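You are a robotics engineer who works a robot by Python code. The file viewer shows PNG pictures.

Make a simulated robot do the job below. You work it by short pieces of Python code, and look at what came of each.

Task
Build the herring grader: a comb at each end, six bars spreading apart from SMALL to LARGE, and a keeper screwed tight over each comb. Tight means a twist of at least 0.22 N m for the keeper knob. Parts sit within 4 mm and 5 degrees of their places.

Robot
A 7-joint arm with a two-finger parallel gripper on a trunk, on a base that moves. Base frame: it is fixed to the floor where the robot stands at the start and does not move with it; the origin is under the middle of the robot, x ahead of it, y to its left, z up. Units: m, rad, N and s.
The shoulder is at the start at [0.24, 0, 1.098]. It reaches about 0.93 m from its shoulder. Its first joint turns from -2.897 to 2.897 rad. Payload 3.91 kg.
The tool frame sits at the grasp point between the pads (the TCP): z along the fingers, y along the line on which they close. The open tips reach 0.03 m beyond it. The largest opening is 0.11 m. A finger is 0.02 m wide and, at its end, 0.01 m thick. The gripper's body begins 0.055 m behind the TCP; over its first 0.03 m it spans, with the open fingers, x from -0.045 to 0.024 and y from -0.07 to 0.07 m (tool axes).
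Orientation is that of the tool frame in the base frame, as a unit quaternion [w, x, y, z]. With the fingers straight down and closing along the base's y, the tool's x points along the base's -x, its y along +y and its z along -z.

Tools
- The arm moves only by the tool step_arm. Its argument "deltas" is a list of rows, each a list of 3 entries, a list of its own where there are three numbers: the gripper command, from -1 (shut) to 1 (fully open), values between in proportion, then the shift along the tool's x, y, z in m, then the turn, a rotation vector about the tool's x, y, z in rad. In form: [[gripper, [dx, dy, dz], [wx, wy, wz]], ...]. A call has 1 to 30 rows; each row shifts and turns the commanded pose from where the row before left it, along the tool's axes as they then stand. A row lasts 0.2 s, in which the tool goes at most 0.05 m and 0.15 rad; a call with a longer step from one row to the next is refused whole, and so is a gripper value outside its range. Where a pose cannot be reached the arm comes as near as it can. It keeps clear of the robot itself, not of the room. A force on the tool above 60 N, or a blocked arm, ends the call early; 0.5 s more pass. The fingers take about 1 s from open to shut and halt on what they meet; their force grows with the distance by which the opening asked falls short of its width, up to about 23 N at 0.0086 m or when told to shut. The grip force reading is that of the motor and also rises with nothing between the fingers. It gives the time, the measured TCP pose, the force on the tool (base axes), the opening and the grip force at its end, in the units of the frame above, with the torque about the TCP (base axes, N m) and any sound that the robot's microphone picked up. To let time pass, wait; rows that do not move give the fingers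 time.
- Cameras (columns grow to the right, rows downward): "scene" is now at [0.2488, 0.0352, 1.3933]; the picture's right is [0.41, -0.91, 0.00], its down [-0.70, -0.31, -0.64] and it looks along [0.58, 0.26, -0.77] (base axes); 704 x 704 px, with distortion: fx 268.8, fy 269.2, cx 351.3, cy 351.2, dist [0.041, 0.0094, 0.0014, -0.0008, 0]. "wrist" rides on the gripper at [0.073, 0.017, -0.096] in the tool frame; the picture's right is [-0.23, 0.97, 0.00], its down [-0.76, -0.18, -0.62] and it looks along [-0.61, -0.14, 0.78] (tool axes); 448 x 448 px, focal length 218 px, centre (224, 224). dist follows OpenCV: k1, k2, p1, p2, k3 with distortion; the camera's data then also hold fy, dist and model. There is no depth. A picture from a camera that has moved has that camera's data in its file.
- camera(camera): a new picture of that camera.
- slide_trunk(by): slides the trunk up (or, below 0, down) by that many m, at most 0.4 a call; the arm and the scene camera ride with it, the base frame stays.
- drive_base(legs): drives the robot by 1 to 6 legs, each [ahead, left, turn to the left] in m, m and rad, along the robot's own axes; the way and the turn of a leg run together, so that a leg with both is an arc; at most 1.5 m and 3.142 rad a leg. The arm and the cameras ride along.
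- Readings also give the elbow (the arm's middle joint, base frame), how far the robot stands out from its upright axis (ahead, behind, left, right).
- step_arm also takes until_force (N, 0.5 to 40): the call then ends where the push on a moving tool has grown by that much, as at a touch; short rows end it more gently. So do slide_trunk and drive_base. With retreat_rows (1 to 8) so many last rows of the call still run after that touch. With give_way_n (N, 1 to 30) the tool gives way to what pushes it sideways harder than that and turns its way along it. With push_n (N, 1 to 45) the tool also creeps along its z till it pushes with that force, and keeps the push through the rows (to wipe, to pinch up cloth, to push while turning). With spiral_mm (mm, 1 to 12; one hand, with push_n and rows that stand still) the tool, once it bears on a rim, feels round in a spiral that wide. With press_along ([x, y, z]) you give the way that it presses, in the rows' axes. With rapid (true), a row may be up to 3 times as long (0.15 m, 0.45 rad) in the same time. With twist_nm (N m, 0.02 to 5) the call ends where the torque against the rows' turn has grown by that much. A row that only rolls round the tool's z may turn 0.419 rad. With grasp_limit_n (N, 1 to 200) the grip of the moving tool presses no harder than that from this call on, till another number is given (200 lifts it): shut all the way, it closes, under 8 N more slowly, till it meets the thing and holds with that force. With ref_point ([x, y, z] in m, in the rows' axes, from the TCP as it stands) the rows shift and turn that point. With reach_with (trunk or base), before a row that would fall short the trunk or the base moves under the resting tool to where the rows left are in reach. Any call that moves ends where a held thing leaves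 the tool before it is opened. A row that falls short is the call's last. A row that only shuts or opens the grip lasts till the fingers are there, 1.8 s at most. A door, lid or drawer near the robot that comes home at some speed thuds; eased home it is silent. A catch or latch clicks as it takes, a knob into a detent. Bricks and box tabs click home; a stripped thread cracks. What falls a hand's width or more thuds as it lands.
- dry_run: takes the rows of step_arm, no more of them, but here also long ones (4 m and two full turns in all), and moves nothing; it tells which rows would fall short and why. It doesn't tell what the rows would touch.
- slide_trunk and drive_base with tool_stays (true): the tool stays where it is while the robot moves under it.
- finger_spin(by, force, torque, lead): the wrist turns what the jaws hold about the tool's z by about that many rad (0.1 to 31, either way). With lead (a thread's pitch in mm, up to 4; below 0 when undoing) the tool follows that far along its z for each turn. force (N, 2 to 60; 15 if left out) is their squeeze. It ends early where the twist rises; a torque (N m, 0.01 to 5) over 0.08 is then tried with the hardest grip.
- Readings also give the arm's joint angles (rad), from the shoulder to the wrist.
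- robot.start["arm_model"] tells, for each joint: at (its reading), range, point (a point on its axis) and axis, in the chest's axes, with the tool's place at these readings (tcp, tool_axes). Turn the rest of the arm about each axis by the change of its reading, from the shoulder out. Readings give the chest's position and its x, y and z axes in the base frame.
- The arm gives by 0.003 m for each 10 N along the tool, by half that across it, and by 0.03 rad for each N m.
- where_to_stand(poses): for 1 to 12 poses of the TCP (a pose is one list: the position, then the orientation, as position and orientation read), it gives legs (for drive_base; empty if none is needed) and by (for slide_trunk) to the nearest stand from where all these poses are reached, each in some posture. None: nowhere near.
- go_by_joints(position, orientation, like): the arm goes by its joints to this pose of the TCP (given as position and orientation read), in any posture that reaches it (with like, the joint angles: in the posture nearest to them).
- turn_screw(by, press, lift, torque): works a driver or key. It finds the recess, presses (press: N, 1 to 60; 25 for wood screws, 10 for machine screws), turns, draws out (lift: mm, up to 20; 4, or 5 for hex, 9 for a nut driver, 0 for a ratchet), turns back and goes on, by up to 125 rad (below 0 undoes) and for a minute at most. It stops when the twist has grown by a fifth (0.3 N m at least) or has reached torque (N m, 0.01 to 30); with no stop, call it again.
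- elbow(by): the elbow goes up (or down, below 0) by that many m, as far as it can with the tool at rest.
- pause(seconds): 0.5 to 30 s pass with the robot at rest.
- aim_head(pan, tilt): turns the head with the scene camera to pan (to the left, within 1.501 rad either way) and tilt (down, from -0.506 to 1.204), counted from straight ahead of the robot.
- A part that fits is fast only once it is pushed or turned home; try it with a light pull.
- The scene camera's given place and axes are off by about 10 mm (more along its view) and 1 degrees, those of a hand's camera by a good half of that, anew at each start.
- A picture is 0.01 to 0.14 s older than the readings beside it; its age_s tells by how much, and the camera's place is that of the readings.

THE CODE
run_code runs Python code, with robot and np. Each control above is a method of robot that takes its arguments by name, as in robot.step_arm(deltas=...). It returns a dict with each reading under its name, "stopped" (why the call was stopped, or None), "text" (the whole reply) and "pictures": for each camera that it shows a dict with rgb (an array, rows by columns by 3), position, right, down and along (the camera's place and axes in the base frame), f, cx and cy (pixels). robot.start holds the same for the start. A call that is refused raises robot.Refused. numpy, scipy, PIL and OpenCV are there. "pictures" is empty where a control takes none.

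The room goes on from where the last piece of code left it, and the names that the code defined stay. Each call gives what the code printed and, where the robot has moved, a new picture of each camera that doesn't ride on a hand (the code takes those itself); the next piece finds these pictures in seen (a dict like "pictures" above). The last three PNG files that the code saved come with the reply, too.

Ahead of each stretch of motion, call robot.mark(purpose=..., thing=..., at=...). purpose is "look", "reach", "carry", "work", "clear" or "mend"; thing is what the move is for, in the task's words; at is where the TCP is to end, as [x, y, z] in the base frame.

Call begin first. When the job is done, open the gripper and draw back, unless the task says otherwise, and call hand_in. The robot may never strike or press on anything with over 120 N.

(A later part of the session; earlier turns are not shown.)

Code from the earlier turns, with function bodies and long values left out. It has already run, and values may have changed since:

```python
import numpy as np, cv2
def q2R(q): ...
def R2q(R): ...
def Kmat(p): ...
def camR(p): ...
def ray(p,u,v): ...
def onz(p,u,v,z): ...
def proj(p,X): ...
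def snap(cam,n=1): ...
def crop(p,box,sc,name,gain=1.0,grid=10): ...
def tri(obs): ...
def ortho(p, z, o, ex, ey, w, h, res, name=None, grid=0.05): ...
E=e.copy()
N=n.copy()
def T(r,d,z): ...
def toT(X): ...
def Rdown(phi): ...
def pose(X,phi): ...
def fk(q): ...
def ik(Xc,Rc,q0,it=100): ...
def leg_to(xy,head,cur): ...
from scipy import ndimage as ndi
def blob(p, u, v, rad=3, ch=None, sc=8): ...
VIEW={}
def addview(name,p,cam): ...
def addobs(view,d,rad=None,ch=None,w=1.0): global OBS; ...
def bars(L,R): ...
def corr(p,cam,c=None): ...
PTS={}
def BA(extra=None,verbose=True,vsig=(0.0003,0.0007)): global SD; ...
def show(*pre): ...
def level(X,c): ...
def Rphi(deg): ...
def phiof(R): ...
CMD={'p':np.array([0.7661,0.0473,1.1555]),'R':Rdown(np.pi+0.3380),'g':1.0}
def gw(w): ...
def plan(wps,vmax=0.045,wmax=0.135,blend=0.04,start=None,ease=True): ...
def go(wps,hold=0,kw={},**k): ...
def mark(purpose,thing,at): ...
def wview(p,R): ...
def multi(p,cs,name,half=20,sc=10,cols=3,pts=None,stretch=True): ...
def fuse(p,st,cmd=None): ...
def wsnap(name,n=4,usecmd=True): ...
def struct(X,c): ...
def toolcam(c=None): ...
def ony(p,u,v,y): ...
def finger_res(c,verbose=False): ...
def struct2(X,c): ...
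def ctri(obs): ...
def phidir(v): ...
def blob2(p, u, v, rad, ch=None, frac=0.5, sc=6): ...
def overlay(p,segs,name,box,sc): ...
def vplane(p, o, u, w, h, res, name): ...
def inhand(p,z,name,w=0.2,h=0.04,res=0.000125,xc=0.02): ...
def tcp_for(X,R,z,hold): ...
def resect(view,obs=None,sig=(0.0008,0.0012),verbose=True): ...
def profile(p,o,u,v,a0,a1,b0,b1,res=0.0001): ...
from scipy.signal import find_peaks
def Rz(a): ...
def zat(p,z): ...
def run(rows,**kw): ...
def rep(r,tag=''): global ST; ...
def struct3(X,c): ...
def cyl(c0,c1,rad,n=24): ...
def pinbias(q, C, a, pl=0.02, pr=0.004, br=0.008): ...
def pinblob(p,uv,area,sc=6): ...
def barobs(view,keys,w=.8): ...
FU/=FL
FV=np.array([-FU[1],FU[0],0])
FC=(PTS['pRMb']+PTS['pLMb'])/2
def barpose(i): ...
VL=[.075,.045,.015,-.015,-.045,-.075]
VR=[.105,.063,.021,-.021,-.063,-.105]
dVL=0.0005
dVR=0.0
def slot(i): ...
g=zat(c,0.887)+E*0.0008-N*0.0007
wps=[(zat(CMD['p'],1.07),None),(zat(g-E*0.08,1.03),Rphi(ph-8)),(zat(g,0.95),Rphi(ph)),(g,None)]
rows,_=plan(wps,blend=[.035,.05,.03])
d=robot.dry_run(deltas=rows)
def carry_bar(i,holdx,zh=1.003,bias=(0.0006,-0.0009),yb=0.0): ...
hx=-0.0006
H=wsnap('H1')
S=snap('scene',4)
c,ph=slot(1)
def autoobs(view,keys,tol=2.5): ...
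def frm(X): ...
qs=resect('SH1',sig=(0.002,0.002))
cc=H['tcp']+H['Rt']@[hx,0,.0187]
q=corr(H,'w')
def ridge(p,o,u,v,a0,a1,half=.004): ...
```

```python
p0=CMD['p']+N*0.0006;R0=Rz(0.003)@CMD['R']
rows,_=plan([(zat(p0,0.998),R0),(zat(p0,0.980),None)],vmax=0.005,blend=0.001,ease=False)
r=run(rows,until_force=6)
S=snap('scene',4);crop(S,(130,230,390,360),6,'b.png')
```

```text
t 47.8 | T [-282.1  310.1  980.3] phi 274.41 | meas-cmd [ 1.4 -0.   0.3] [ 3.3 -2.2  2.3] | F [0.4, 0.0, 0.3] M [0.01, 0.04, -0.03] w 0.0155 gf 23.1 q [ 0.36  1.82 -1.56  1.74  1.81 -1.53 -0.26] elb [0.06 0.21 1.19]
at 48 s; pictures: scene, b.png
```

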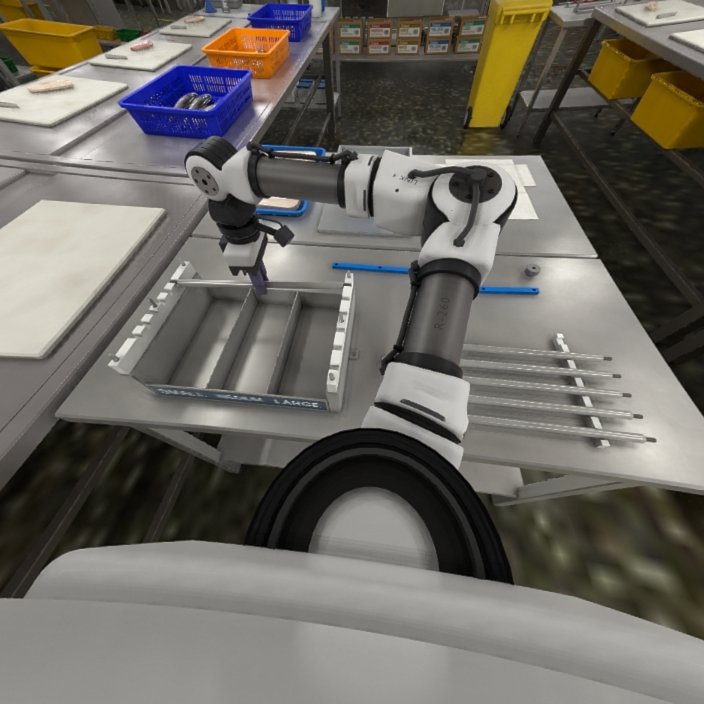

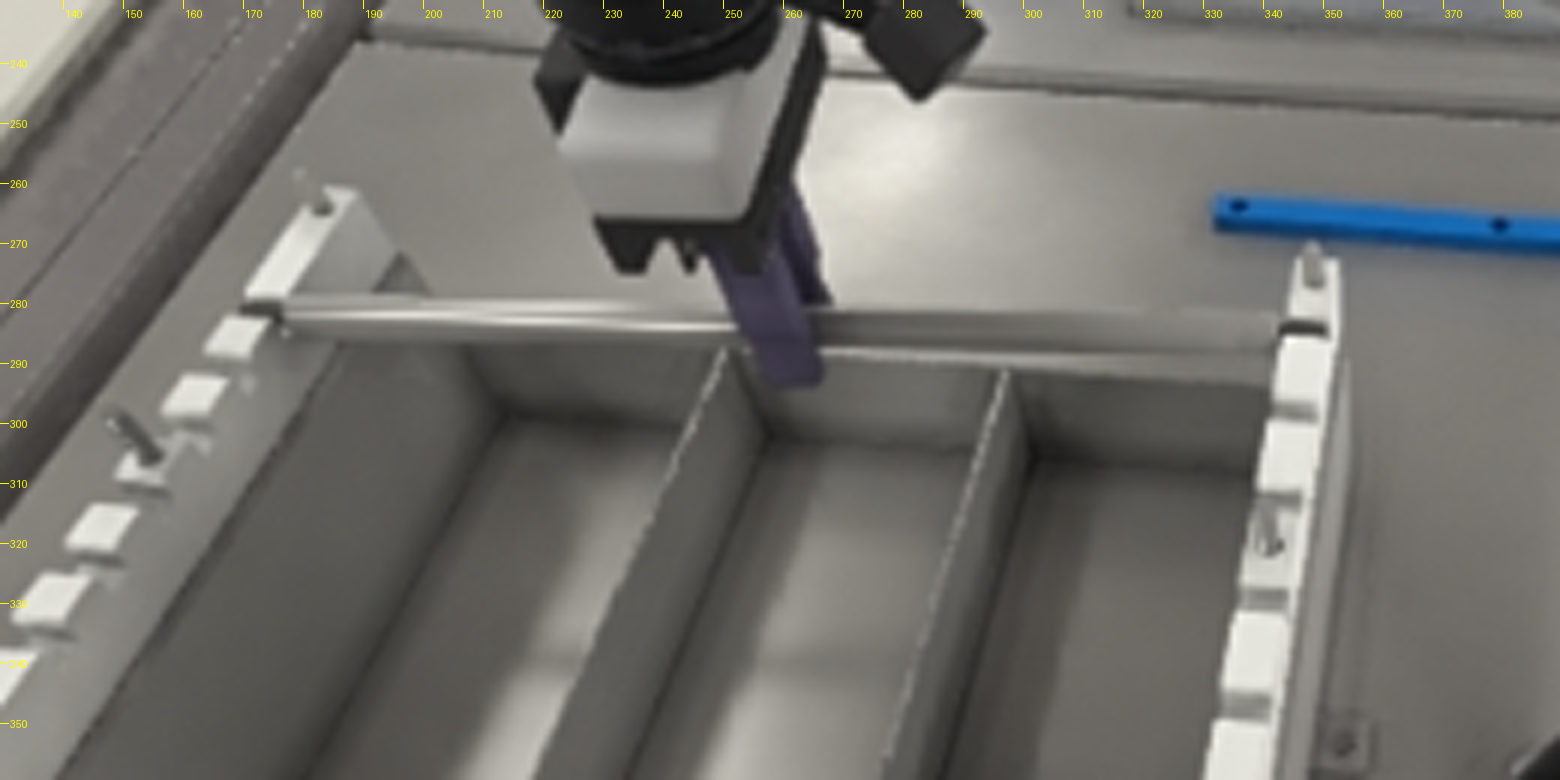

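```python
def pick_bar(i):
    mark('clear','bar %d'%(i-1),zat(CMD['p'],1.05))
    run([[gw(.024),[0,0,0],[0,0,0]]])
    c,ph=barpose(i);g=zat(c,0.887)+E*0.0005-N*0.001
    p=CMD['p'].copy();tp=toT(p);tg=toT(g)
    wps=[(zat(p,1.058),None,gw(.024)),(T(0.10,tp[1]+(tg[1]-tp[1])*.7,1.05),Rphi(ph),gw(.032)),(zat(g,0.96),Rphi(ph)),(g,None)]
    rows,_=plan(wps,blend=[.045,.08,.04]);d=robot.dry_run(deltas=rows)
    if 'every row' not in d['text']: print(d['text']);return None
    mark('reach','bar %d'%i,g)
    r=run(rows)
    if r['stopped']: return None
    r=run([[-1,[0,0,0],[0,0,0]]])
    Wg=wsnap('G%d'%i,1);h=Wg['Rt'].T@(c-Wg['tcp']);print('bar centre in tool',(h*1000).round(1))
    return h if abs(r['width']-.0155)<.002 else None
def check_bar(i,h):
    H=wsnap('H%d'%i);S=snap('scene',4);crop(S,(110,250,370,400),6,'b.png')
    c,ph=slot(i);cc=H['tcp']+H['Rt']@[h[0],0,h[2]]
    print('slot',frm(c).round(1),round(ph,2),'bar',frm(cc).round(1),round(phiof(H['Rt']),2),'x axis z',H['Rt'][2,0].round(4))
    q=corr(H,'w');print('div2',[ridge(q,PTS['d2B'],FV,FU,a,a+.02) for a in(-.03,-.1,-.17,-.25)],'rear',[ridge(q,PTS['d2B'],FU,FV,a,a+.02) for a in(.01,-.03,-.08)],'front',[ridge(q,PTS['d2F'],FU,FV,a,a+.02) for a in(-.03,-.08,-.15)])
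    v='SH%d'%i;addview(v,S,'s');autoobs(v,['k1L','k1M','k1R','k2L','k2M','k2R','n2','n1'])
    qs=resect(v,sig=(0.0015,0.001),verbose=False)
    for sg,want in((-1,VL[i-1]),(1,VR[i-1])):
        a=H['Rt'][:,0]*sg;C=cc+a*.1888;b,area=pinbias(qs,C,a);uv=proj(qs,C)[0];res=pinblob(S,uv+b,area)
        if res: m=np.array(res[1:3])-b;print('want v',want*1000,'pred',frm(C).round(1),'seen',frm(onz(qs,*m,C[2])).round(1),round(res[0],2))
    return H,c-cc,np.radians(ph-phiof(H['Rt']))
h=pick_bar(2)
if h is not None:
    r=carry_bar(2,h[0],bias=(0,0),yb=0.1)
    H,dp,dyaw=check_bar(2,h);crop(H,(0,0,448,320),2,'a.png',grid=20)
```

```text
t 48.6 | T [-282.7  310.8  979.6] phi 274.41 | meas-cmd [ 0.8  0.6 -0.4] [ 3.3 -2.2  2.3] | F [0.2, -0.3, -0.8] M [-0.02, 0.0, -0.02] w 0.0239 gf 0.0 q [ 0.36  1.82 -1.57  1.74  1.81 -1.53 -0.26] elb [0.06 0.21 1.19]
    ['mean force: [-0.12, 0.06, 0.68]']
 t 52.6 | T [274.7 249.9 886.8] phi 269.80 | meas-cmd [-0.7  0.9 -0.2] [ 1.6 -1.2  1.8] | F [-0.2, 0.6, 0.5] M [0.03, 0.0, 0.01] w 0.032 gf 0.1 q [ 1.61  1.5  -1.56  1.87  1.51 -1.6  -1.3 ] elb [ 0.34 -0.11  1.08]
 t 53.4 | T [274.8 250.6 888.2] phi 269.80 | meas-cmd [-0.5  1.6  1.2] [ 0.5 -2.8  1.8] | F [0.5, -0.2, 0.1] M [0.01, -0.03, -0.01] w 0.015 gf 22.7 q [ 1.61  1.5  -1.56  1.87  1.51 -1.59 -1.3 ] elb [ 0.33 -0.11  1.09]
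    ['mean force: [0.7, 0.04, 0.55]']
G2 cam-cmd [-1.9  1.3 -0.7] [ 1.7 -1.7  1. ]
bar centre in tool [ 0.4  0.1 19.2]
 t 57.5 | T [-285.5  276.5 1003.6] phi 272.43 | meas-cmd [-0.2  2.   0.6] [-2.8 -0.5  0.6] | F [-0.4, -0.5, -1.0] M [-0.02, -0.02, -0.01] w 0.015 gf 22.9 q [ 0.37  1.83 -1.49  1.83  1.84 -1.58 -0.14] elb [0.07 0.21 1.19]
H2 cam-cmd [-0.8  0.9 -2. ] [-2.   0.3 -0.5]
slot [  0.   54.2 940.3] 272.3 bar [-3.000e-01  5.530e+01  9.833e+02] 272.4 x axis z 0.0023
div2 [-0.5, 0.2, -0.3, -0.7] rear [-4.0, 1.0, 0.7] front [-4.0, 3.9, -1.2]
want v 45.0 pred [-188.9   46.2  982.9] seen [-190.8   48.7  982.9] 0.19
want v 63.0 pred [188.3  64.3 983.7] seen [186.8  63.8 983.7] 0.22
at 58 s; pictures: scene, b.png, a.png
```

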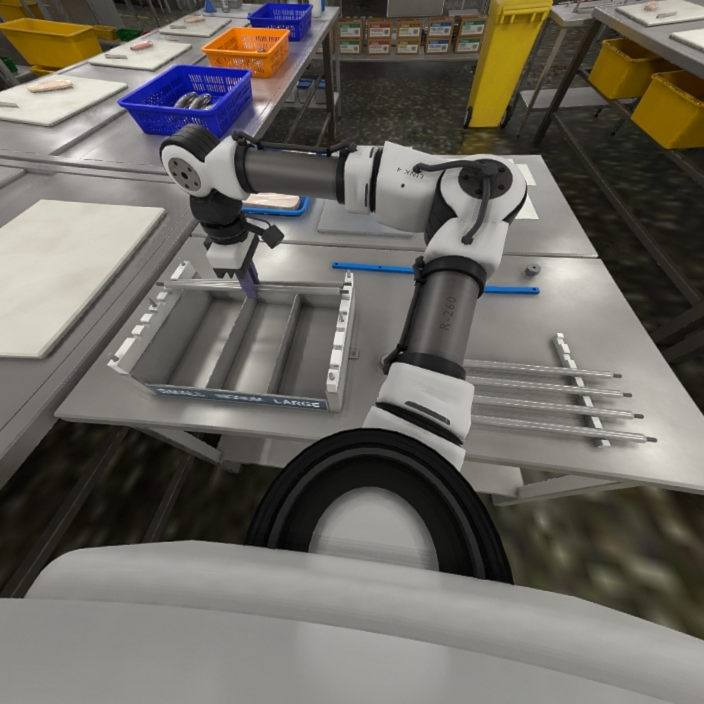

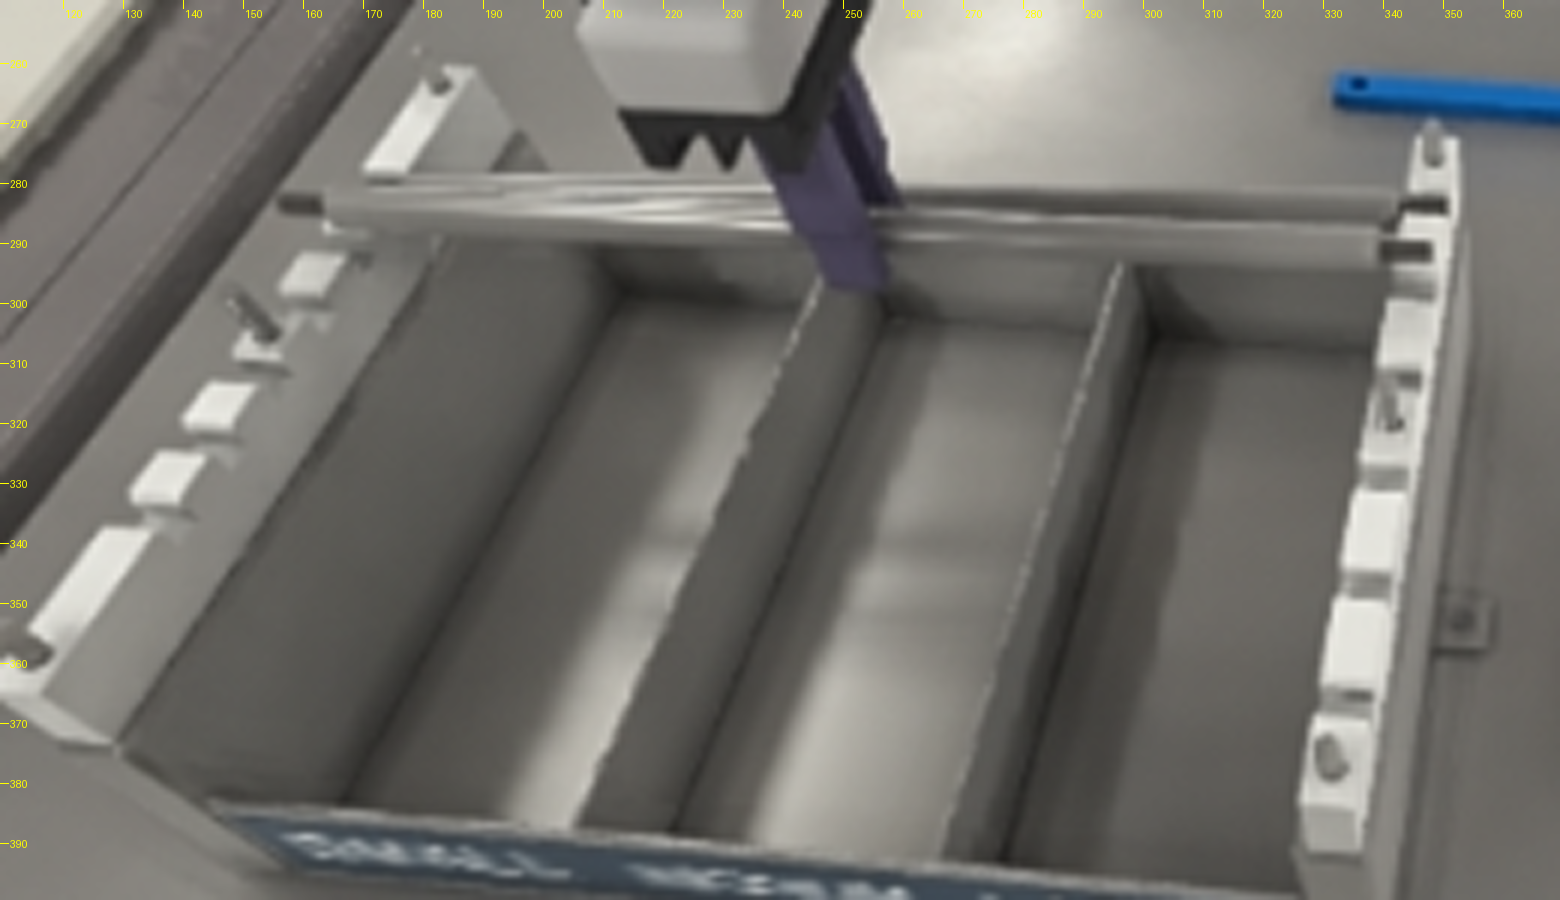

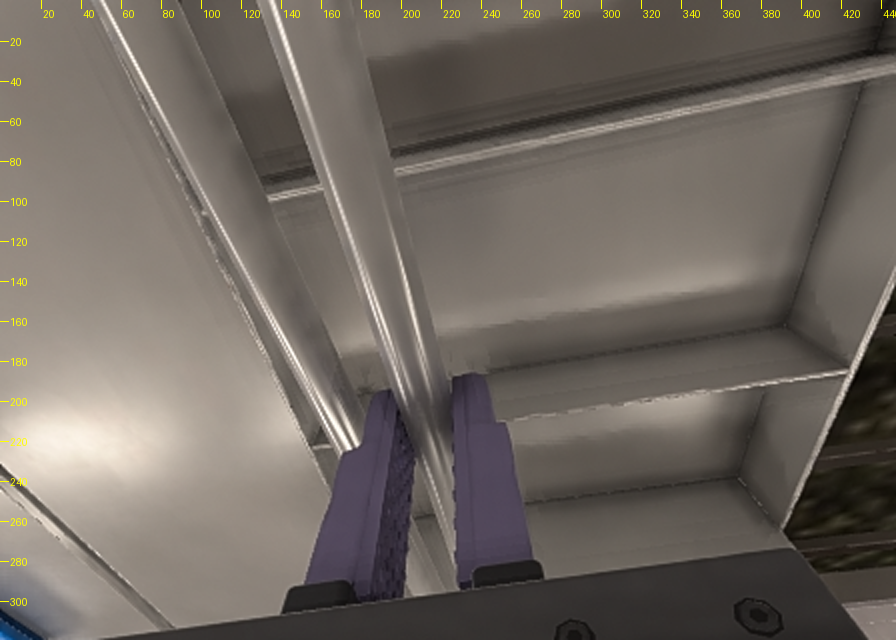

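```python
def lower_bar(du,dv,dyaw,h):
    p0=CMD['p']+FU*du+FV*dv;R0=Rz(dyaw)@CMD['R'];zf=0.9612+h[2]
    rows,_=plan([(zat(p0,0.998),R0),(zat(p0,zf),None)],vmax=0.005,blend=0.001,ease=False)
    r=run(rows,until_force=6);ok=CMD['p'][2]<zf+0.0035
    print('seated' if ok else 'NOT DOWN');return ok
if lower_bar(0.001,-0.0011,-0.001,h):
    h=pick_bar(3)
    if h is not None:
        r=carry_bar(3,h[0],bias=(0.0005,-0.0006),yb=0.05)
        H,dp,dyaw=check_bar(3,h)
```

```text
t 58.8 | T [-285.3  274.2  981.8] phi 272.34 | meas-cmd [-1.   0.9  1.4] [-2.8 -0.5 -0. ] | F [0.3, -1.0, 0.4] M [0.15, 0.05, 0.03] w 0.015 gf 23.0 q [ 0.38  1.81 -1.53  1.86  1.81 -1.55 -0.13] elb [0.07 0.2  1.19]
seated
 t 59.7 | T [-284.2  273.7  980.7] phi 272.34 | meas-cmd [0.1 0.4 0.3] [-2.8 -0.5 -0. ] | F [-1.0, 0.0, -0.3] M [0.02, 0.0, 0.0] w 0.0242 gf 0.0 q [ 0.38  1.81 -1.53  1.86  1.81 -1.54 -0.13] elb [0.07 0.21 1.19]
    ['mean force: [0.3, -0.21, 0.85]']
 t 63.8 | T [275.1 209.1 885.1] phi 269.64 | meas-cmd [ 0.2  2.  -1.9] [ 1.2  1.6 -0.6] | F [0.2, -0.1, -0.1] M [0.0, 0.02, -0.05] w 0.0323 gf 0.0 q [ 1.72  1.56 -1.57  1.98  1.56 -1.57 -1.3 ] elb [ 0.33 -0.15  1.09]
 t 64.6 | T [275.3 208.7 885.3] phi 269.64 | meas-cmd [ 0.3  1.6 -1.7] [ 1.2  1.6 -0.6] | F [0.5, -0.7, 0.5] M [-0.01, 0.02, 0.01] w 0.0151 gf 23.1 q [ 1.72  1.56 -1.57  1.98  1.56 -1.57 -1.3 ] elb [ 0.33 -0.15  1.09]
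    ['mean force: [-0.14, 0.06, 0.4]']
G3 cam-cmd [-0.9  1.8 -1.1] [-0.6  0.6 -1.8]
bar centre in tool [-0.3  0.2 18. ]
 t 68.6 | T [-283.1  237.4 1003.8] phi 270.37 | meas-cmd [ 1.2 -0.5  0.8] [-1.6  1.1 -3. ] | F [0.1, -0.4, -1.8] M [0.01, -0.01, -0.01] w 0.0151 gf 23.4 q [ 0.39  1.85 -1.46  1.94  1.87 -1.57 -0.01] elb [0.08 0.2  1.2 ]
H3 cam-cmd [-2.1  0.5 -0.4] [-0.7  2.1 -5.3]
slot [  0.   18.2 940.3] 270.49 bar [2.000e-01 1.760e+01 9.852e+02] 270.3 x axis z 0.0006
div2 [-1.1, -1.0, -0.6, -1.3] rear [-1.2, 3.9, 3.9] front [-1.0, 0.4, -0.5]
want v 15.0 pred [-188.6   15.5  985.1] seen [-190.6   16.7  985.1] 0.41
want v 21.0 pred [189.   19.7 985.3] seen [186.6  18.2 985.3] 0.04
at 69 s; pictures: scene, b.png
```

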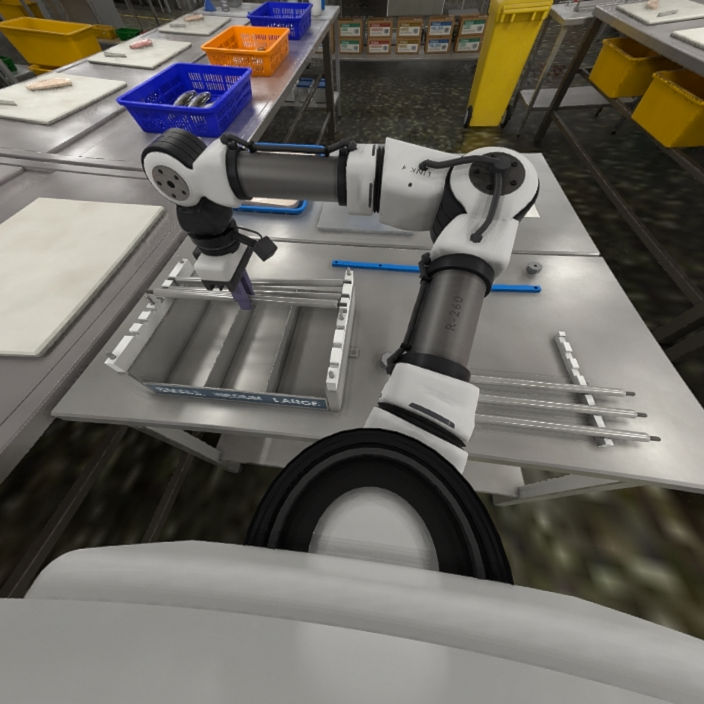

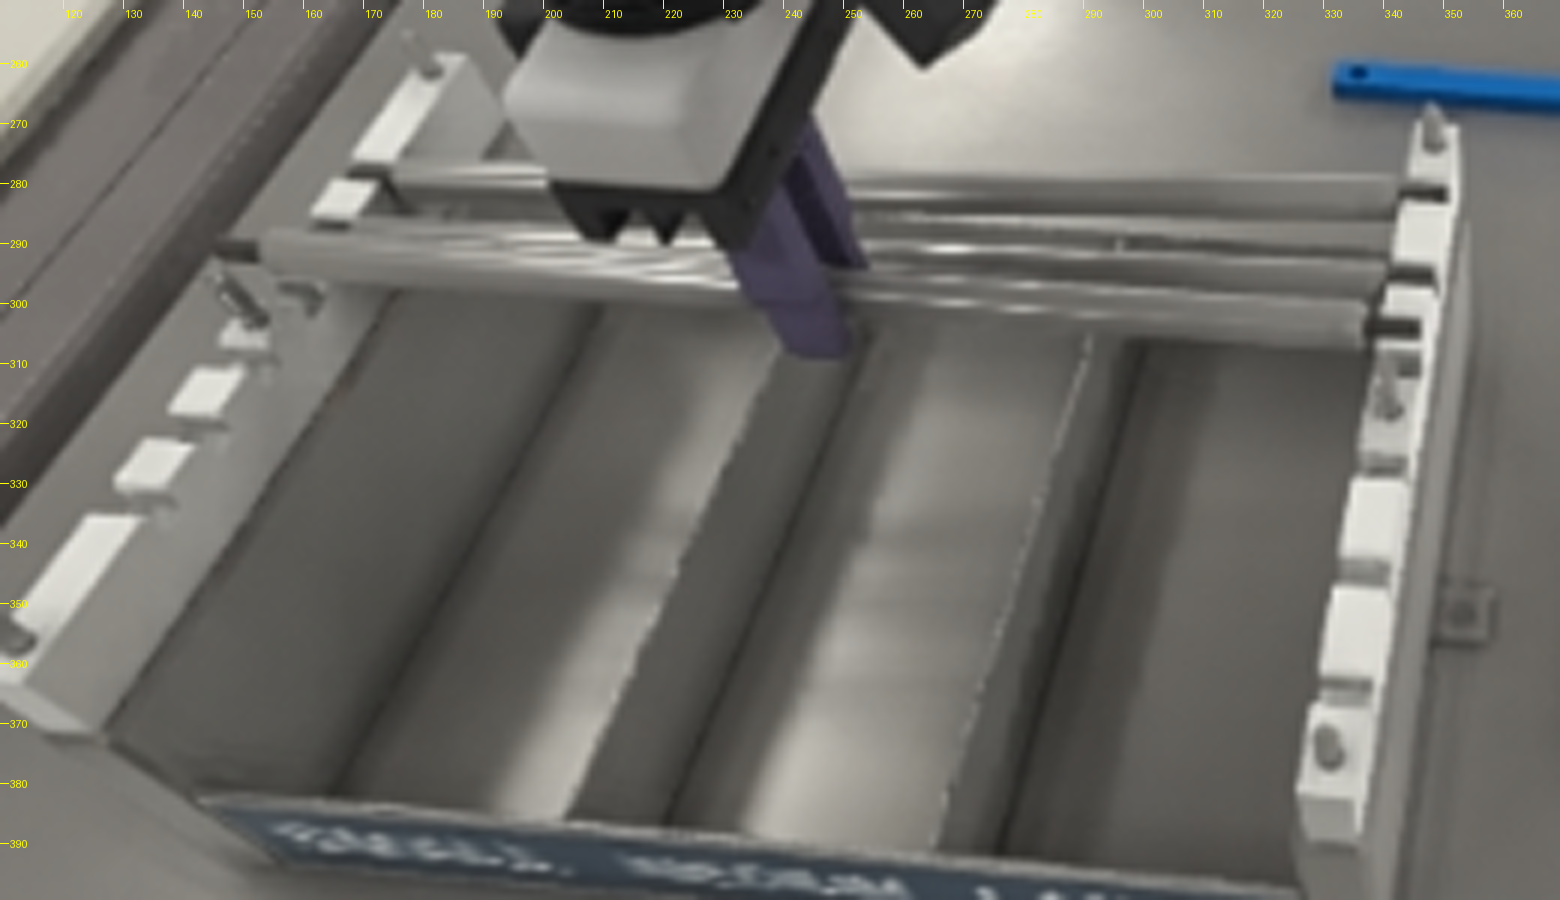

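```python
def edges(p,o,u,v,a0,a1,b0,b1,th=1.0):
    b,pr=profile(p,o,u,v,a0,a1,b0,b1);gr=np.gradient(ndi.gaussian_filter1d(pr,4))
    pk,_=find_peaks(np.abs(gr),height=th);return [(round(float(b[i]*1000),1),round(float(gr[i]),1)) for i in pk]
def axial(i,zbar):
    qs=resect('SH%d'%i,sig=(0.0015,0.001),verbose=False)
    for nm,o,vs,vb in(('R',PTS['pRMb'],(-.042,-.084,.084),VR[i-1]),('L',PTS['pLMb'],(-.03,-.06,-.1,.1),VL[i-1])):
        for vv in vs: print(nm,'comb',vv,edges(qs,zat(o,0.970),FV,FU,vv-.004,vv+.004,-.014,.014,1.2))
        print(nm,'pin',edges(qs,zat(o,zbar),FV,FU,vb-.003,vb+.002,-.02,.02,.6))
    return qs
qs=axial(3,0.985);qs=axial(2,0.984);qs=axial(1,0.984)
```

```text
R comb -0.042 [(-8.3, 4.7), (12.0, -3.3)]
R comb -0.084 [(-8.4, 4.9), (11.9, -3.6)]
R comb 0.084 [(-8.2, 3.7), (11.6, -3.9)]
R pin [(-10.7, -3.0), (-6.3, 0.7), (8.5, 5.4), (13.5, -3.4), (17.1, 0.9)]
L comb -0.03 [(-8.1, 3.0), (8.1, -2.9)]
L comb -0.06 [(-8.2, 3.2), (7.9, -2.7)]
L comb -0.1 [(-8.5, 3.3), (7.7, -2.9)]
L comb 0.1 [(-7.5, 2.9), (8.8, -2.4)]
L pin [(-12.7, 0.7), (3.4, 1.6)]
R comb -0.042 [(-7.9, 4.6), (12.2, -3.4)]
R comb -0.084 [(-8.1, 5.0), (12.1, -3.6)]
R comb 0.084 [(-8.0, 1.3), (4.9, 2.4), (11.8, -3.2)]
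R pin [(-11.5, -2.2), (7.5, 4.2), (13.7, -3.4), (16.8, 0.9)]
L comb -0.03 [(-8.1, 3.3), (7.9, -2.7)]
L comb -0.06 [(-8.3, 3.4), (7.9, -3.0)]
L comb -0.1 [(-8.5, 3.5), (7.7, -3.1)]
L comb 0.1 [(-7.4, 2.8), (8.8, -2.5)]
L pin [(-14.9, 1.9), (-10.6, -1.3), (5.5, 1.5)]
R comb -0.042 [(-6.8, 4.7), (13.0, -3.3)]
R comb -0.084 [(-6.9, 4.8), (12.9, -3.3)]
R comb 0.084 [(-7.0, 2.5), (9.6, 1.3), (12.6, -3.7)]
R pin [(-11.0, -2.0), (7.7, 3.0), (9.0, 3.2), (13.4, -2.7)]
L comb -0.03 [(-6.4, 3.1), (9.6, -2.9)]
L comb -0.06 [(-6.6, 3.3), (9.4, -2.9)]
L comb -0.1 [(-6.8, 3.4), (9.3, -2.8)]
L comb 0.1 []
L pin [(-14.0, 1.7), (-10.3, -1.3), (5.9, 1.7)]
at 69 s; pictures: none, as the robot has not moved
```

```python
def gapR(i,zbar):
    qs=resect('SH%d'%i,sig=(0.0015,0.001),verbose=False);o=PTS['pRMb']
    c=[[e for e in edges(qs,zat(o,0.970),FV,FU,vv-.004,vv+.004,-.014,0,1.2) if e[1]>0] for vv in(-.042,-.084,.042,.084)]
    pn=edges(qs,zat(o,zbar),FV,FU,VR[i-1]-.003,VR[i-1]+.002,-.02,.02,.9);print('comb face',c,'pin',pn)
if lower_bar(0.0,0.0008,0.003,h):
    h=pick_bar(4)
    if h is not None:
        r=carry_bar(4,h[0],bias=(0.0003,-0.0005),yb=0.05)
        H,dp,dyaw=check_bar(4,h);gapR(4,0.9845)
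```

```text
t 70.1 | T [-285.1  238.6  980.3] phi 270.53 | meas-cmd [-0.8 -0.   1.1] [-4.4  0.7 -3.2] | F [-2.0, -2.2, 2.6] M [-0.04, 0.0, 0.02] w 0.0151 gf 22.9 q [ 0.39  1.83 -1.5   1.95  1.84 -1.54 -0.01] elb [0.07 0.2  1.19]
seated
 t 71.8 | T [-285.1  238.5  980.5] phi 270.53 | meas-cmd [-0.7 -0.2  1.3] [-1.1 -1.6 -3.2] | F [0.4, -0.5, 0.1] M [-0.01, -0.01, -0.01] w 0.0242 gf 0.0 q [ 0.39  1.83 -1.5   1.96  1.84 -1.54 -0.01] elb [0.07 0.2  1.19]
    ['mean force: [-0.13, 0.01, -0.92]']
 t 75.8 | T [275.6 165.7 888. ] phi 269.54 | meas-cmd [0.9 0.4 1. ] [ 0.5 -2.8 -2.2] | F [-0.2, -0.5, 0.0] M [-0.01, -0.01, -0.01] w 0.0323 gf 0.2 q [ 1.84  1.56 -1.56  2.09  1.57 -1.58 -1.31] elb [ 0.33 -0.2   1.09]
 t 76.6 | T [275.5 165.7 887.9] phi 269.54 | meas-cmd [0.8 0.4 0.9] [ 2.1 -3.9 -2.2] | F [-0.4, 0.4, 0.9] M [0.01, 0.0, -0.02] w 0.0149 gf 22.8 q [ 1.84  1.56 -1.56  2.09  1.57 -1.58 -1.31] elb [ 0.33 -0.2   1.09]
    ['mean force: [0.48, 0.05, 0.0]']
G4 cam-cmd [-1.  -0.3 -1.6] [ 1.4 -3.2 -0.7]
bar centre in tool [-0.4 -0.9 18.8]
 t 80.7 | T [-286.   203.7 1005. ] phi 268.97 | meas-cmd [-1.3  1.8  2. ] [ 0.4 -2.8  4.2] | F [0.4, -0.1, -2.2] M [-0.01, 0.03, 0.01] w 0.0149 gf 23.5 q [ 0.4   1.89 -1.46  2.04  1.91 -1.52  0.09] elb [0.08 0.2  1.22]
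H4 cam-cmd [-1.   1.3  0.9] [ 2.5 -0.3  4.6]
slot [ -0.  -17.8 940.3] 268.68 bar [-5.000e-01 -1.710e+01  9.852e+02] 268.98 x axis z -0.0009
div2 [-0.6, 3.9, 0.2, -0.3] rear [0.5, -0.0, 3.9] front [-1.4, -4.0, -1.1]
want v -15.0 pred [-189.3  -14.9  985.4] seen [-188.3  -13.6  985.4] 0.84
want v -21.0 pred [188.3 -19.4 985.1] seen [188.4 -16.1 985.1] 0.01
comb face [[(-7.3, 3.8)], [(-7.4, 5.1)], [(-7.4, 4.8)], [(-7.5, 4.2)]] pin [(-10.3, -2.0), (-4.8, 1.4), (8.9, 2.7), (11.5, 1.3), (14.6, -3.4)]
at 81 s; pictures: scene, b.png
```

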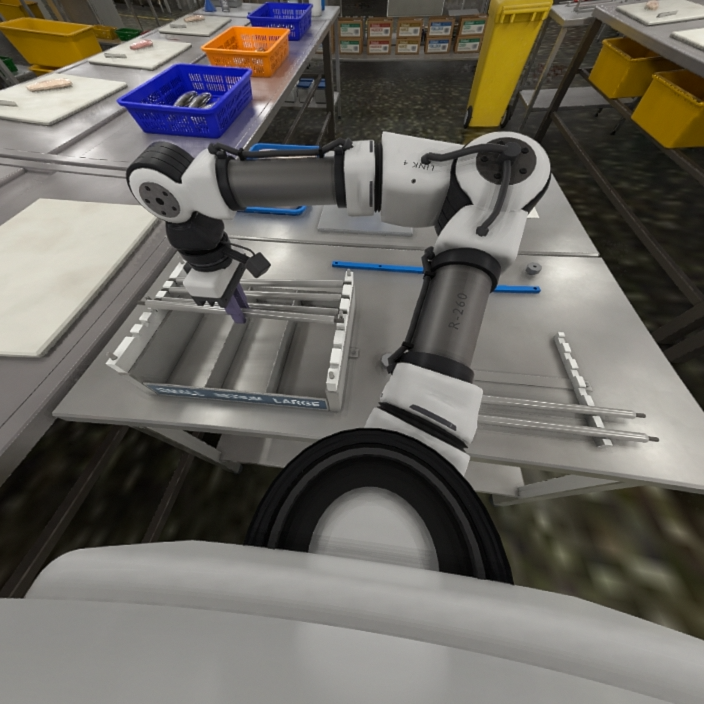

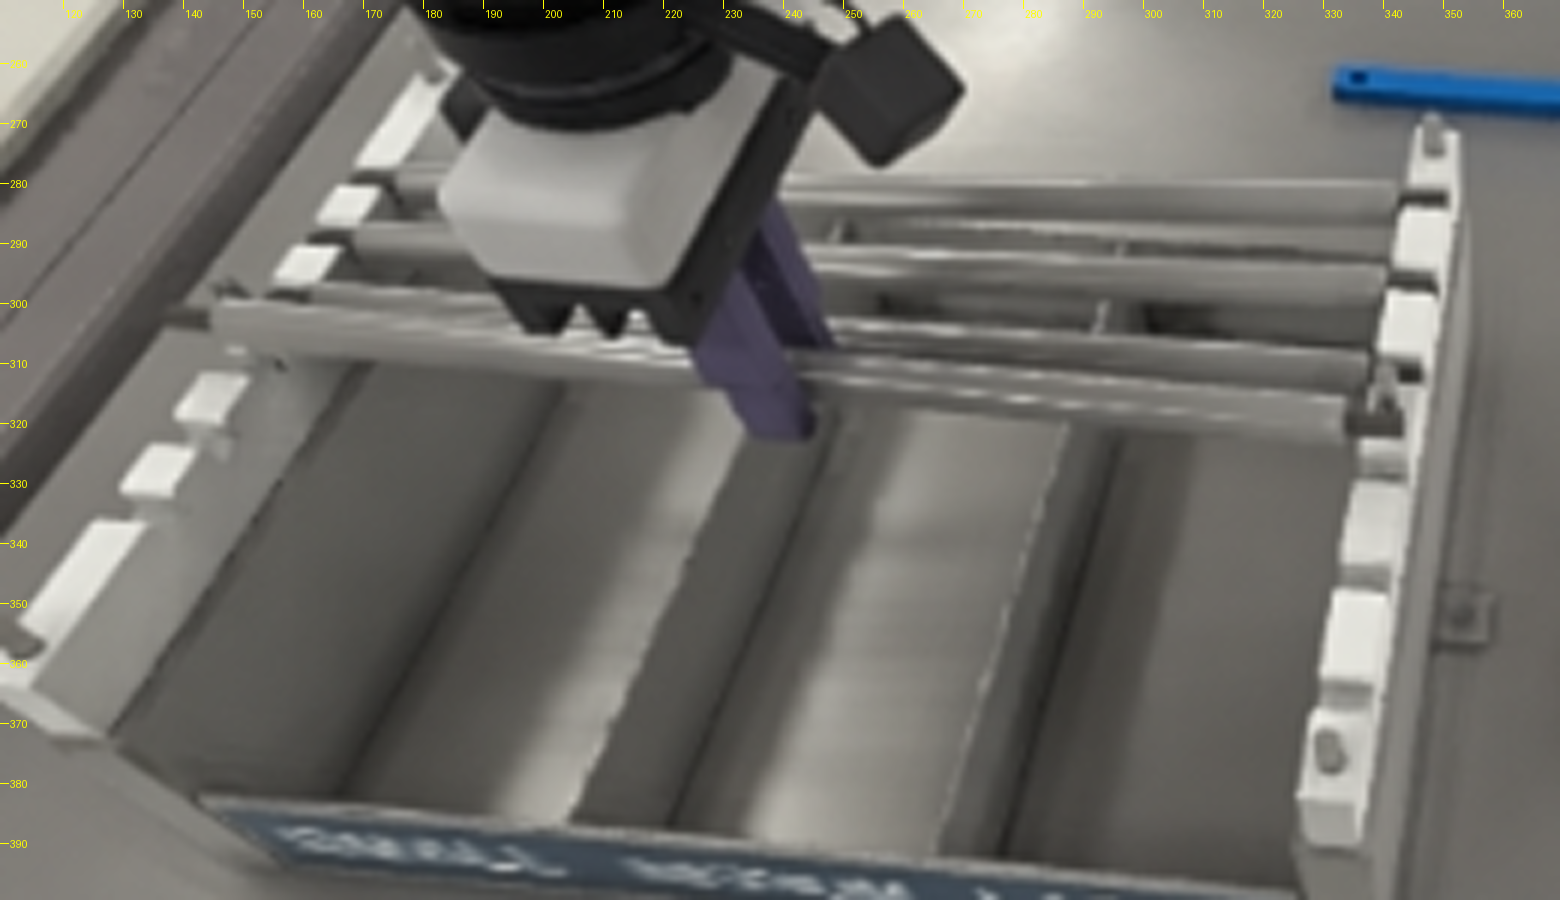

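```python
if lower_bar(0.0002,-0.0011,-0.005,h):
    h=pick_bar(5)
    if h is not None:
        r=carry_bar(5,h[0],bias=(0.0003,-0.0007),yb=0.0)
        H,dp,dyaw=check_bar(5,h);gapR(5,0.9845)
```

```text
t 82.3 | T [-284.5  202.4  981.8] phi 268.56 | meas-cmd [-0.1  1.6  1.8] [ 2.1 -4.   2. ] | F [0.1, 0.3, -2.0] M [0.01, 0.03, 0.04] w 0.0149 gf 22.7 q [ 0.4   1.86 -1.5   2.06  1.86 -1.5   0.11] elb [0.08 0.2  1.2 ]
seated
 t 83.0 | T [-284.5  202.4  981.8] phi 268.56 | meas-cmd [-0.1  1.6  1.8] [ 2.1 -4.   2. ] | F [0.0, 0.1, 0.0] M [-0.02, -0.01, 0.01] w 0.0242 gf 0.1 q [ 0.4   1.86 -1.5   2.06  1.86 -1.5   0.11] elb [0.08 0.2  1.2 ]
    ['mean force: [-0.32, -0.26, -0.41]']
 t 87.0 | T [275.4 124.4 887.9] phi 269.70 | meas-cmd [0.8 1.1 0.9] [-2.8 -0.5 -0.2] | F [-0.1, 0.2, 0.3] M [0.01, -0.01, -0.05] w 0.0322 gf 0.1 q [ 1.96  1.48 -1.57  2.18  1.5  -1.63 -1.35] elb [ 0.32 -0.24  1.07]
 t 87.7 | T [275.4 124.4 887.8] phi 269.80 | meas-cmd [0.8 1.1 0.8] [-2.8 -0.5  1.4] | F [0.0, -1.0, 0.0] M [0.01, 0.03, 0.01] w 0.0149 gf 22.6 q [ 1.96  1.48 -1.57  2.18  1.5  -1.63 -1.35] elb [ 0.32 -0.24  1.08]
    ['mean force: [-0.2, -0.36, -0.15]']
G5 cam-cmd [-0.   1.8 -0.5] [ 0.8  0.3 -0.8]
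bar centre in tool [-0.8 -0.  19.2]
 t 91.8 | T [-284.4  167.4 1004.1] phi 266.84 | meas-cmd [0.1 1.7 1.1] [-0.8 -4.4 -0.6] | F [0.5, -0.8, -1.4] M [-0.04, -0.02, -0.01] w 0.0149 gf 23.2 q [ 0.4   1.89 -1.42  2.14  1.91 -1.52  0.24] elb [0.08 0.2  1.21]
H5 cam-cmd [-0.6  0.9 -1.3] [ 1.9 -2.6 -2.7]
slot [  0.  -53.8 940.3] 266.87 bar [ 1.000e-01 -5.350e+01  9.838e+02] 266.78 x axis z 0.0005
div2 [-4.0, -1.3, -1.0, -1.0] rear [-4.0, -3.2, 3.9] front [0.9, -0.0, 0.1]
want v -45.0 pred [-188.4  -44.   983.7] seen [-191.8  -45.3  983.7] 0.57
want v -63.0 pred [188.7 -63.  983.9] seen [187.5 -64.8 983.9] 0.15
comb face [[(-7.7, 4.5)], [(-8.0, 4.5)], [(-8.0, 5.1)], [(-8.0, 4.2)]] pin [(-11.2, -2.2), (7.8, 6.1), (10.2, -1.0), (13.8, -3.6), (17.3, 1.1)]
at 92 s; pictures: scene, b.png
```

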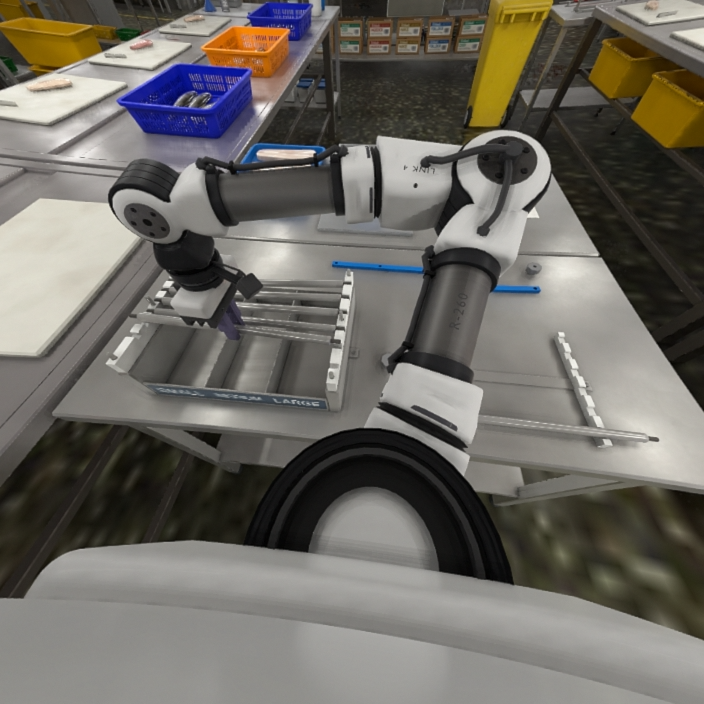

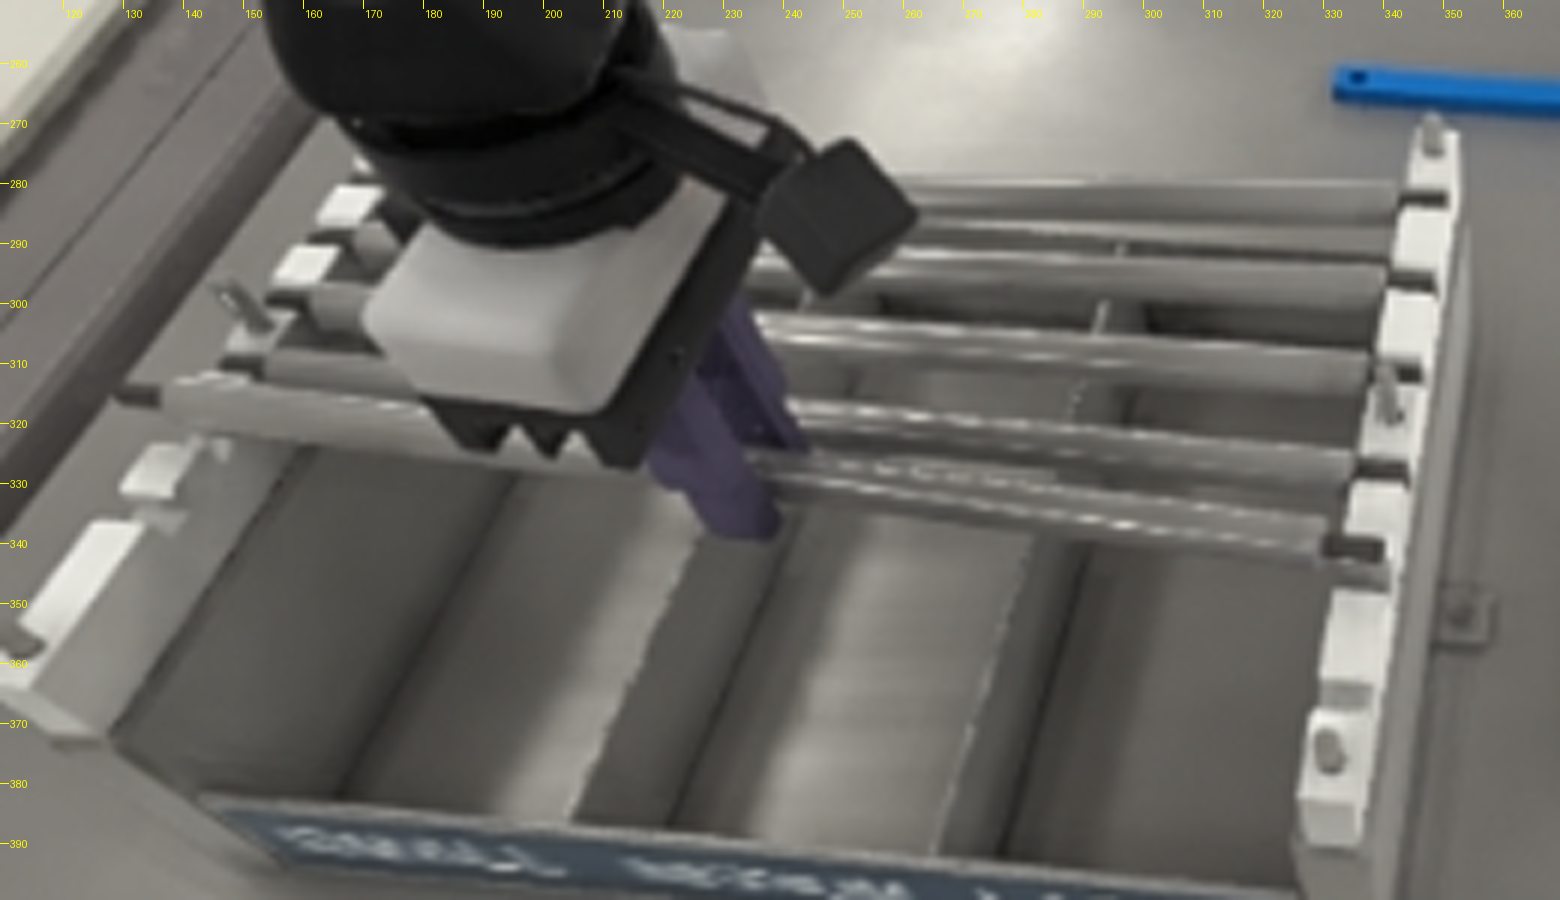

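```python
if lower_bar(0.0002,-0.0001,0.001,h):
    h=pick_bar(6)
    if h is not None:
        r=carry_bar(6,h[0],bias=(0.0003,-0.0008),yb=0.0)
        H,dp,dyaw=check_bar(6,h);gapR(6,0.9845)
```

```text
t 93.3 | T [-283.  165.  982.] phi 266.84 | meas-cmd [ 1.3 -0.6  1.6] [-2.4 -3.2 -1.6] | F [0.4, -0.3, -2.1] M [-0.01, -0.03, 0.02] w 0.0149 gf 22.8 q [ 0.4   1.86 -1.47  2.15  1.87 -1.5   0.25] elb [0.08 0.2  1.21]
seated
 t 94.1 | T [-283.  165.  982.] phi 266.84 | meas-cmd [ 1.3 -0.6  1.6] [-2.4 -3.2 -1.6] | F [0.5, 1.2, -0.4] M [0.01, 0.0, -0.01] w 0.024 gf 0.1 q [ 0.4   1.86 -1.47  2.15  1.87 -1.5   0.25] elb [0.08 0.2  1.21]
    ['mean force: [-0.3, 0.16, -0.42]']
 t 98.2 | T [275.5  81.4 890.1] phi 269.54 | meas-cmd [1.3 0.4 3.1] [-1.6  1.2 -2.2] | F [-0.1, -0.1, -0.7] M [0.01, 0.06, -0.04] w 0.0315 gf 0.1 q [ 2.05  1.15 -1.38  2.27  1.35 -1.98 -1.43] elb [ 0.29 -0.25  0.96]
 t 99.2 | T [275.5  81.4 890.1] phi 269.54 | meas-cmd [1.3 0.4 3.1] [-1.6  1.2 -2.2] | F [0.6, 0.0, 0.1] M [0.03, 0.02, 0.02] w 0.0151 gf 23.2 q [ 2.05  1.16 -1.38  2.27  1.35 -1.98 -1.43] elb [ 0.29 -0.25  0.96]
    ['mean force: [0.0, 0.23, 0.09]']
G6 cam-cmd [0.3 0.5 0.9] [-0.3  2.4 -1.3]
bar centre in tool [-1.1 -0.7 20.4]
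 t 103.3 | T [-283.7  128.7 1006.8] phi 264.80 | meas-cmd [ 0.7 -0.9  3.8] [ 0.4 -2.8 -4.8] | F [-0.1, -0.4, -1.8] M [-0.01, 0.01, 0.03] w 0.0151 gf 22.8 q [ 0.38  1.84 -1.36  2.22  1.9  -1.57  0.39] elb [0.07 0.2  1.2 ]
H6 cam-cmd [ 0.9 -0.1  1.2] [ 0.7 -3.8 -3.6]
slot [  0.  -89.8 940.3] 265.07 bar [ 9.000e-01 -9.080e+01  9.843e+02] 264.83 x axis z 0.0003
div2 [-1.5, -0.4, -1.2, -0.9] rear [-4.0, -4.0, 3.9] front [-1.5, -1.6, -1.7]
want v -75.0 pred [-187.3  -74.9  984.3] seen [-188.1  -74.   984.3] 0.29
want v -105.0 pred [ 189.  -106.7  984.4] seen [ 188.8 -105.1  984.4] 0.04
comb face [[(-7.8, 5.1)], [(-7.7, 4.3)], [(-7.7, 5.2)], [(-7.7, 4.1)]] pin [(-10.2, -2.9), (9.2, 5.0), (14.0, -3.8)]
at 103 s; pictures: scene, b.png
```

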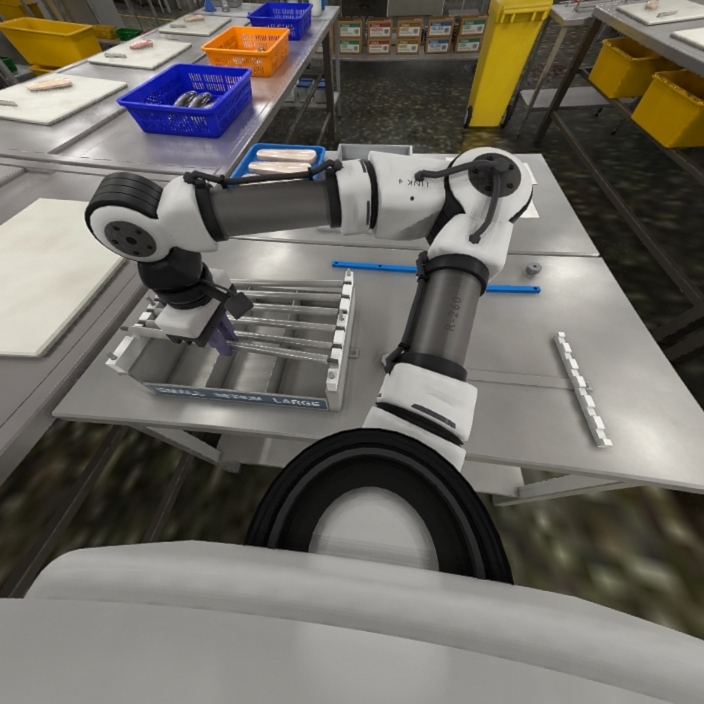

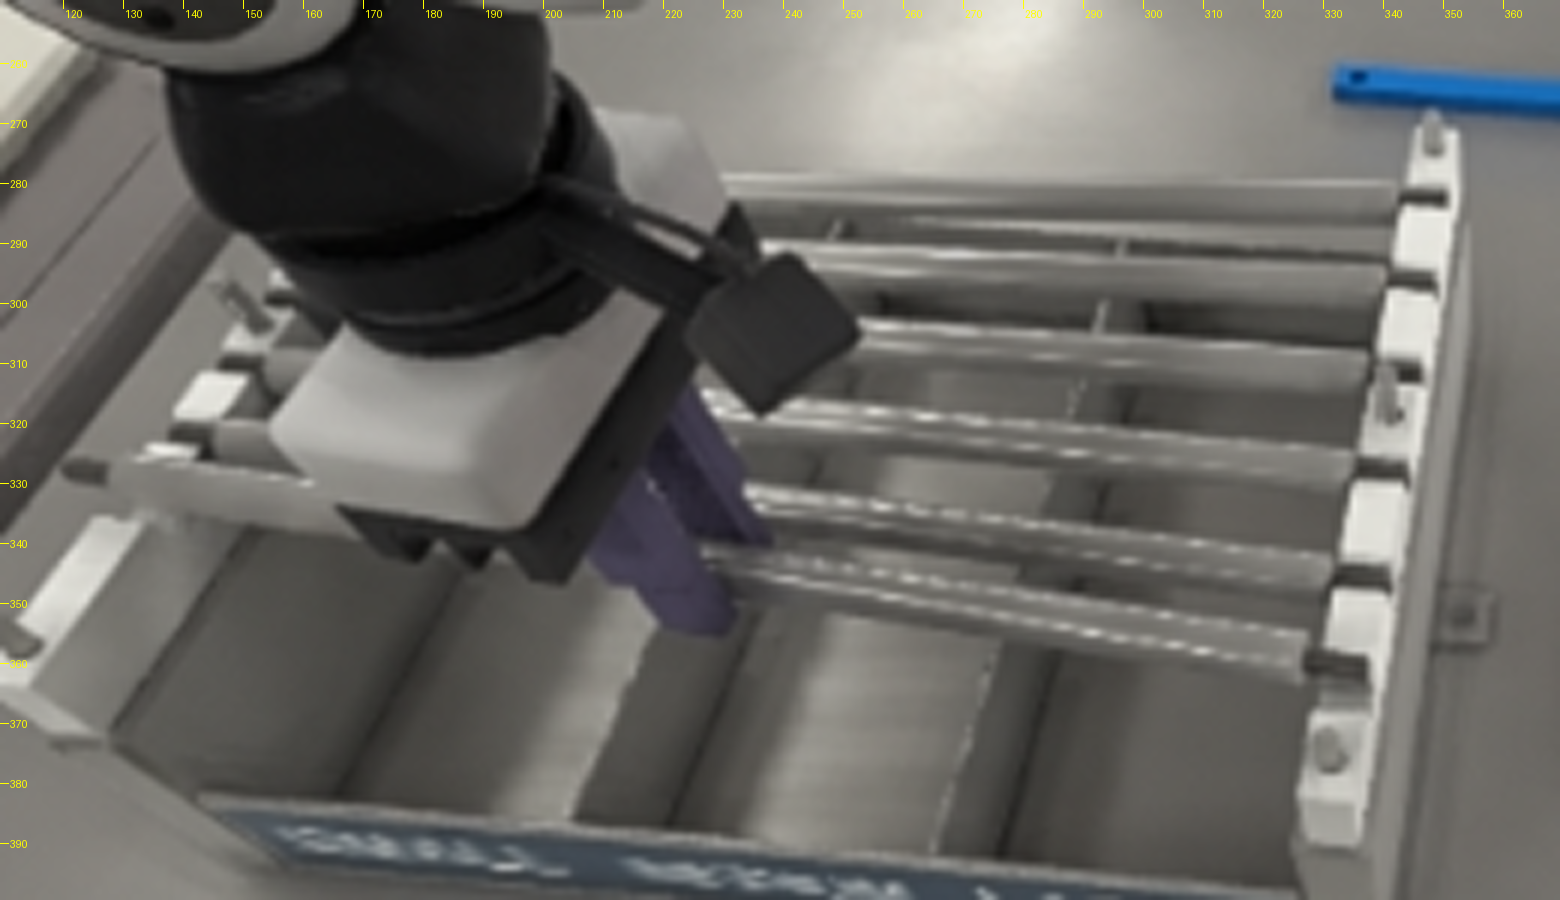

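```python
if lower_bar(-0.0003,0.0004,0.003,h*[1,1,0]+[0,0,.0185]):
    mark('clear','bar 6',zat(CMD['p'],1.05))
    run([[gw(.024),[0,0,0],[0,0,0]]])
    ph=phidir(PTS['k1R']-PTS['k1L']);g=zat(PTS['k1M'],0.881)+E*0.0003-N*0.001
    wps=[(zat(CMD['p'],1.06),None,gw(.024)),(T(-.07,.45,1.05),Rphi(ph),gw(.036)),(zat(g,0.97),Rphi(ph)),(g,None)]
    rows,_=plan(wps,blend=[.045,.06,.04]);d=robot.dry_run(deltas=rows);print(d['text'])
    if 'every row' in d['text']:
        mark('reach','the first keeper',g)
        r=run(rows)
        if not r['stopped']:
            r=run([[-1,[0,0,0],[0,0,0]]])
            K1=wsnap('K1');crop(K1,(0,0,448,320),2,'a.png',grid=20);inhand(K1,0.023,'b.png',w=.12,res=.00008,xc=.035)
            S=snap('scene',4);crop(S,(100,250,370,410),6,'c.png')
```

```text
t 105.2 | T [-285.2  130.8  984.9] phi 265.12 | meas-cmd [-0.5  0.8 -0. ] [ 0.   0.  -2.2] | F [0.5, -0.4, -1.8] M [-0.02, 0.04, -0.02] w 0.0151 gf 23.0 q [ 0.37  1.8  -1.41  2.23  1.85 -1.55  0.39] elb [0.07 0.21 1.19]
    ["stopped in row 5: the force on the tool changed by as much as was asked; the commanded pose now lies on the row's line, as far along as the tool got"]
NOT DOWN
at 105 s; pictures: scene
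```

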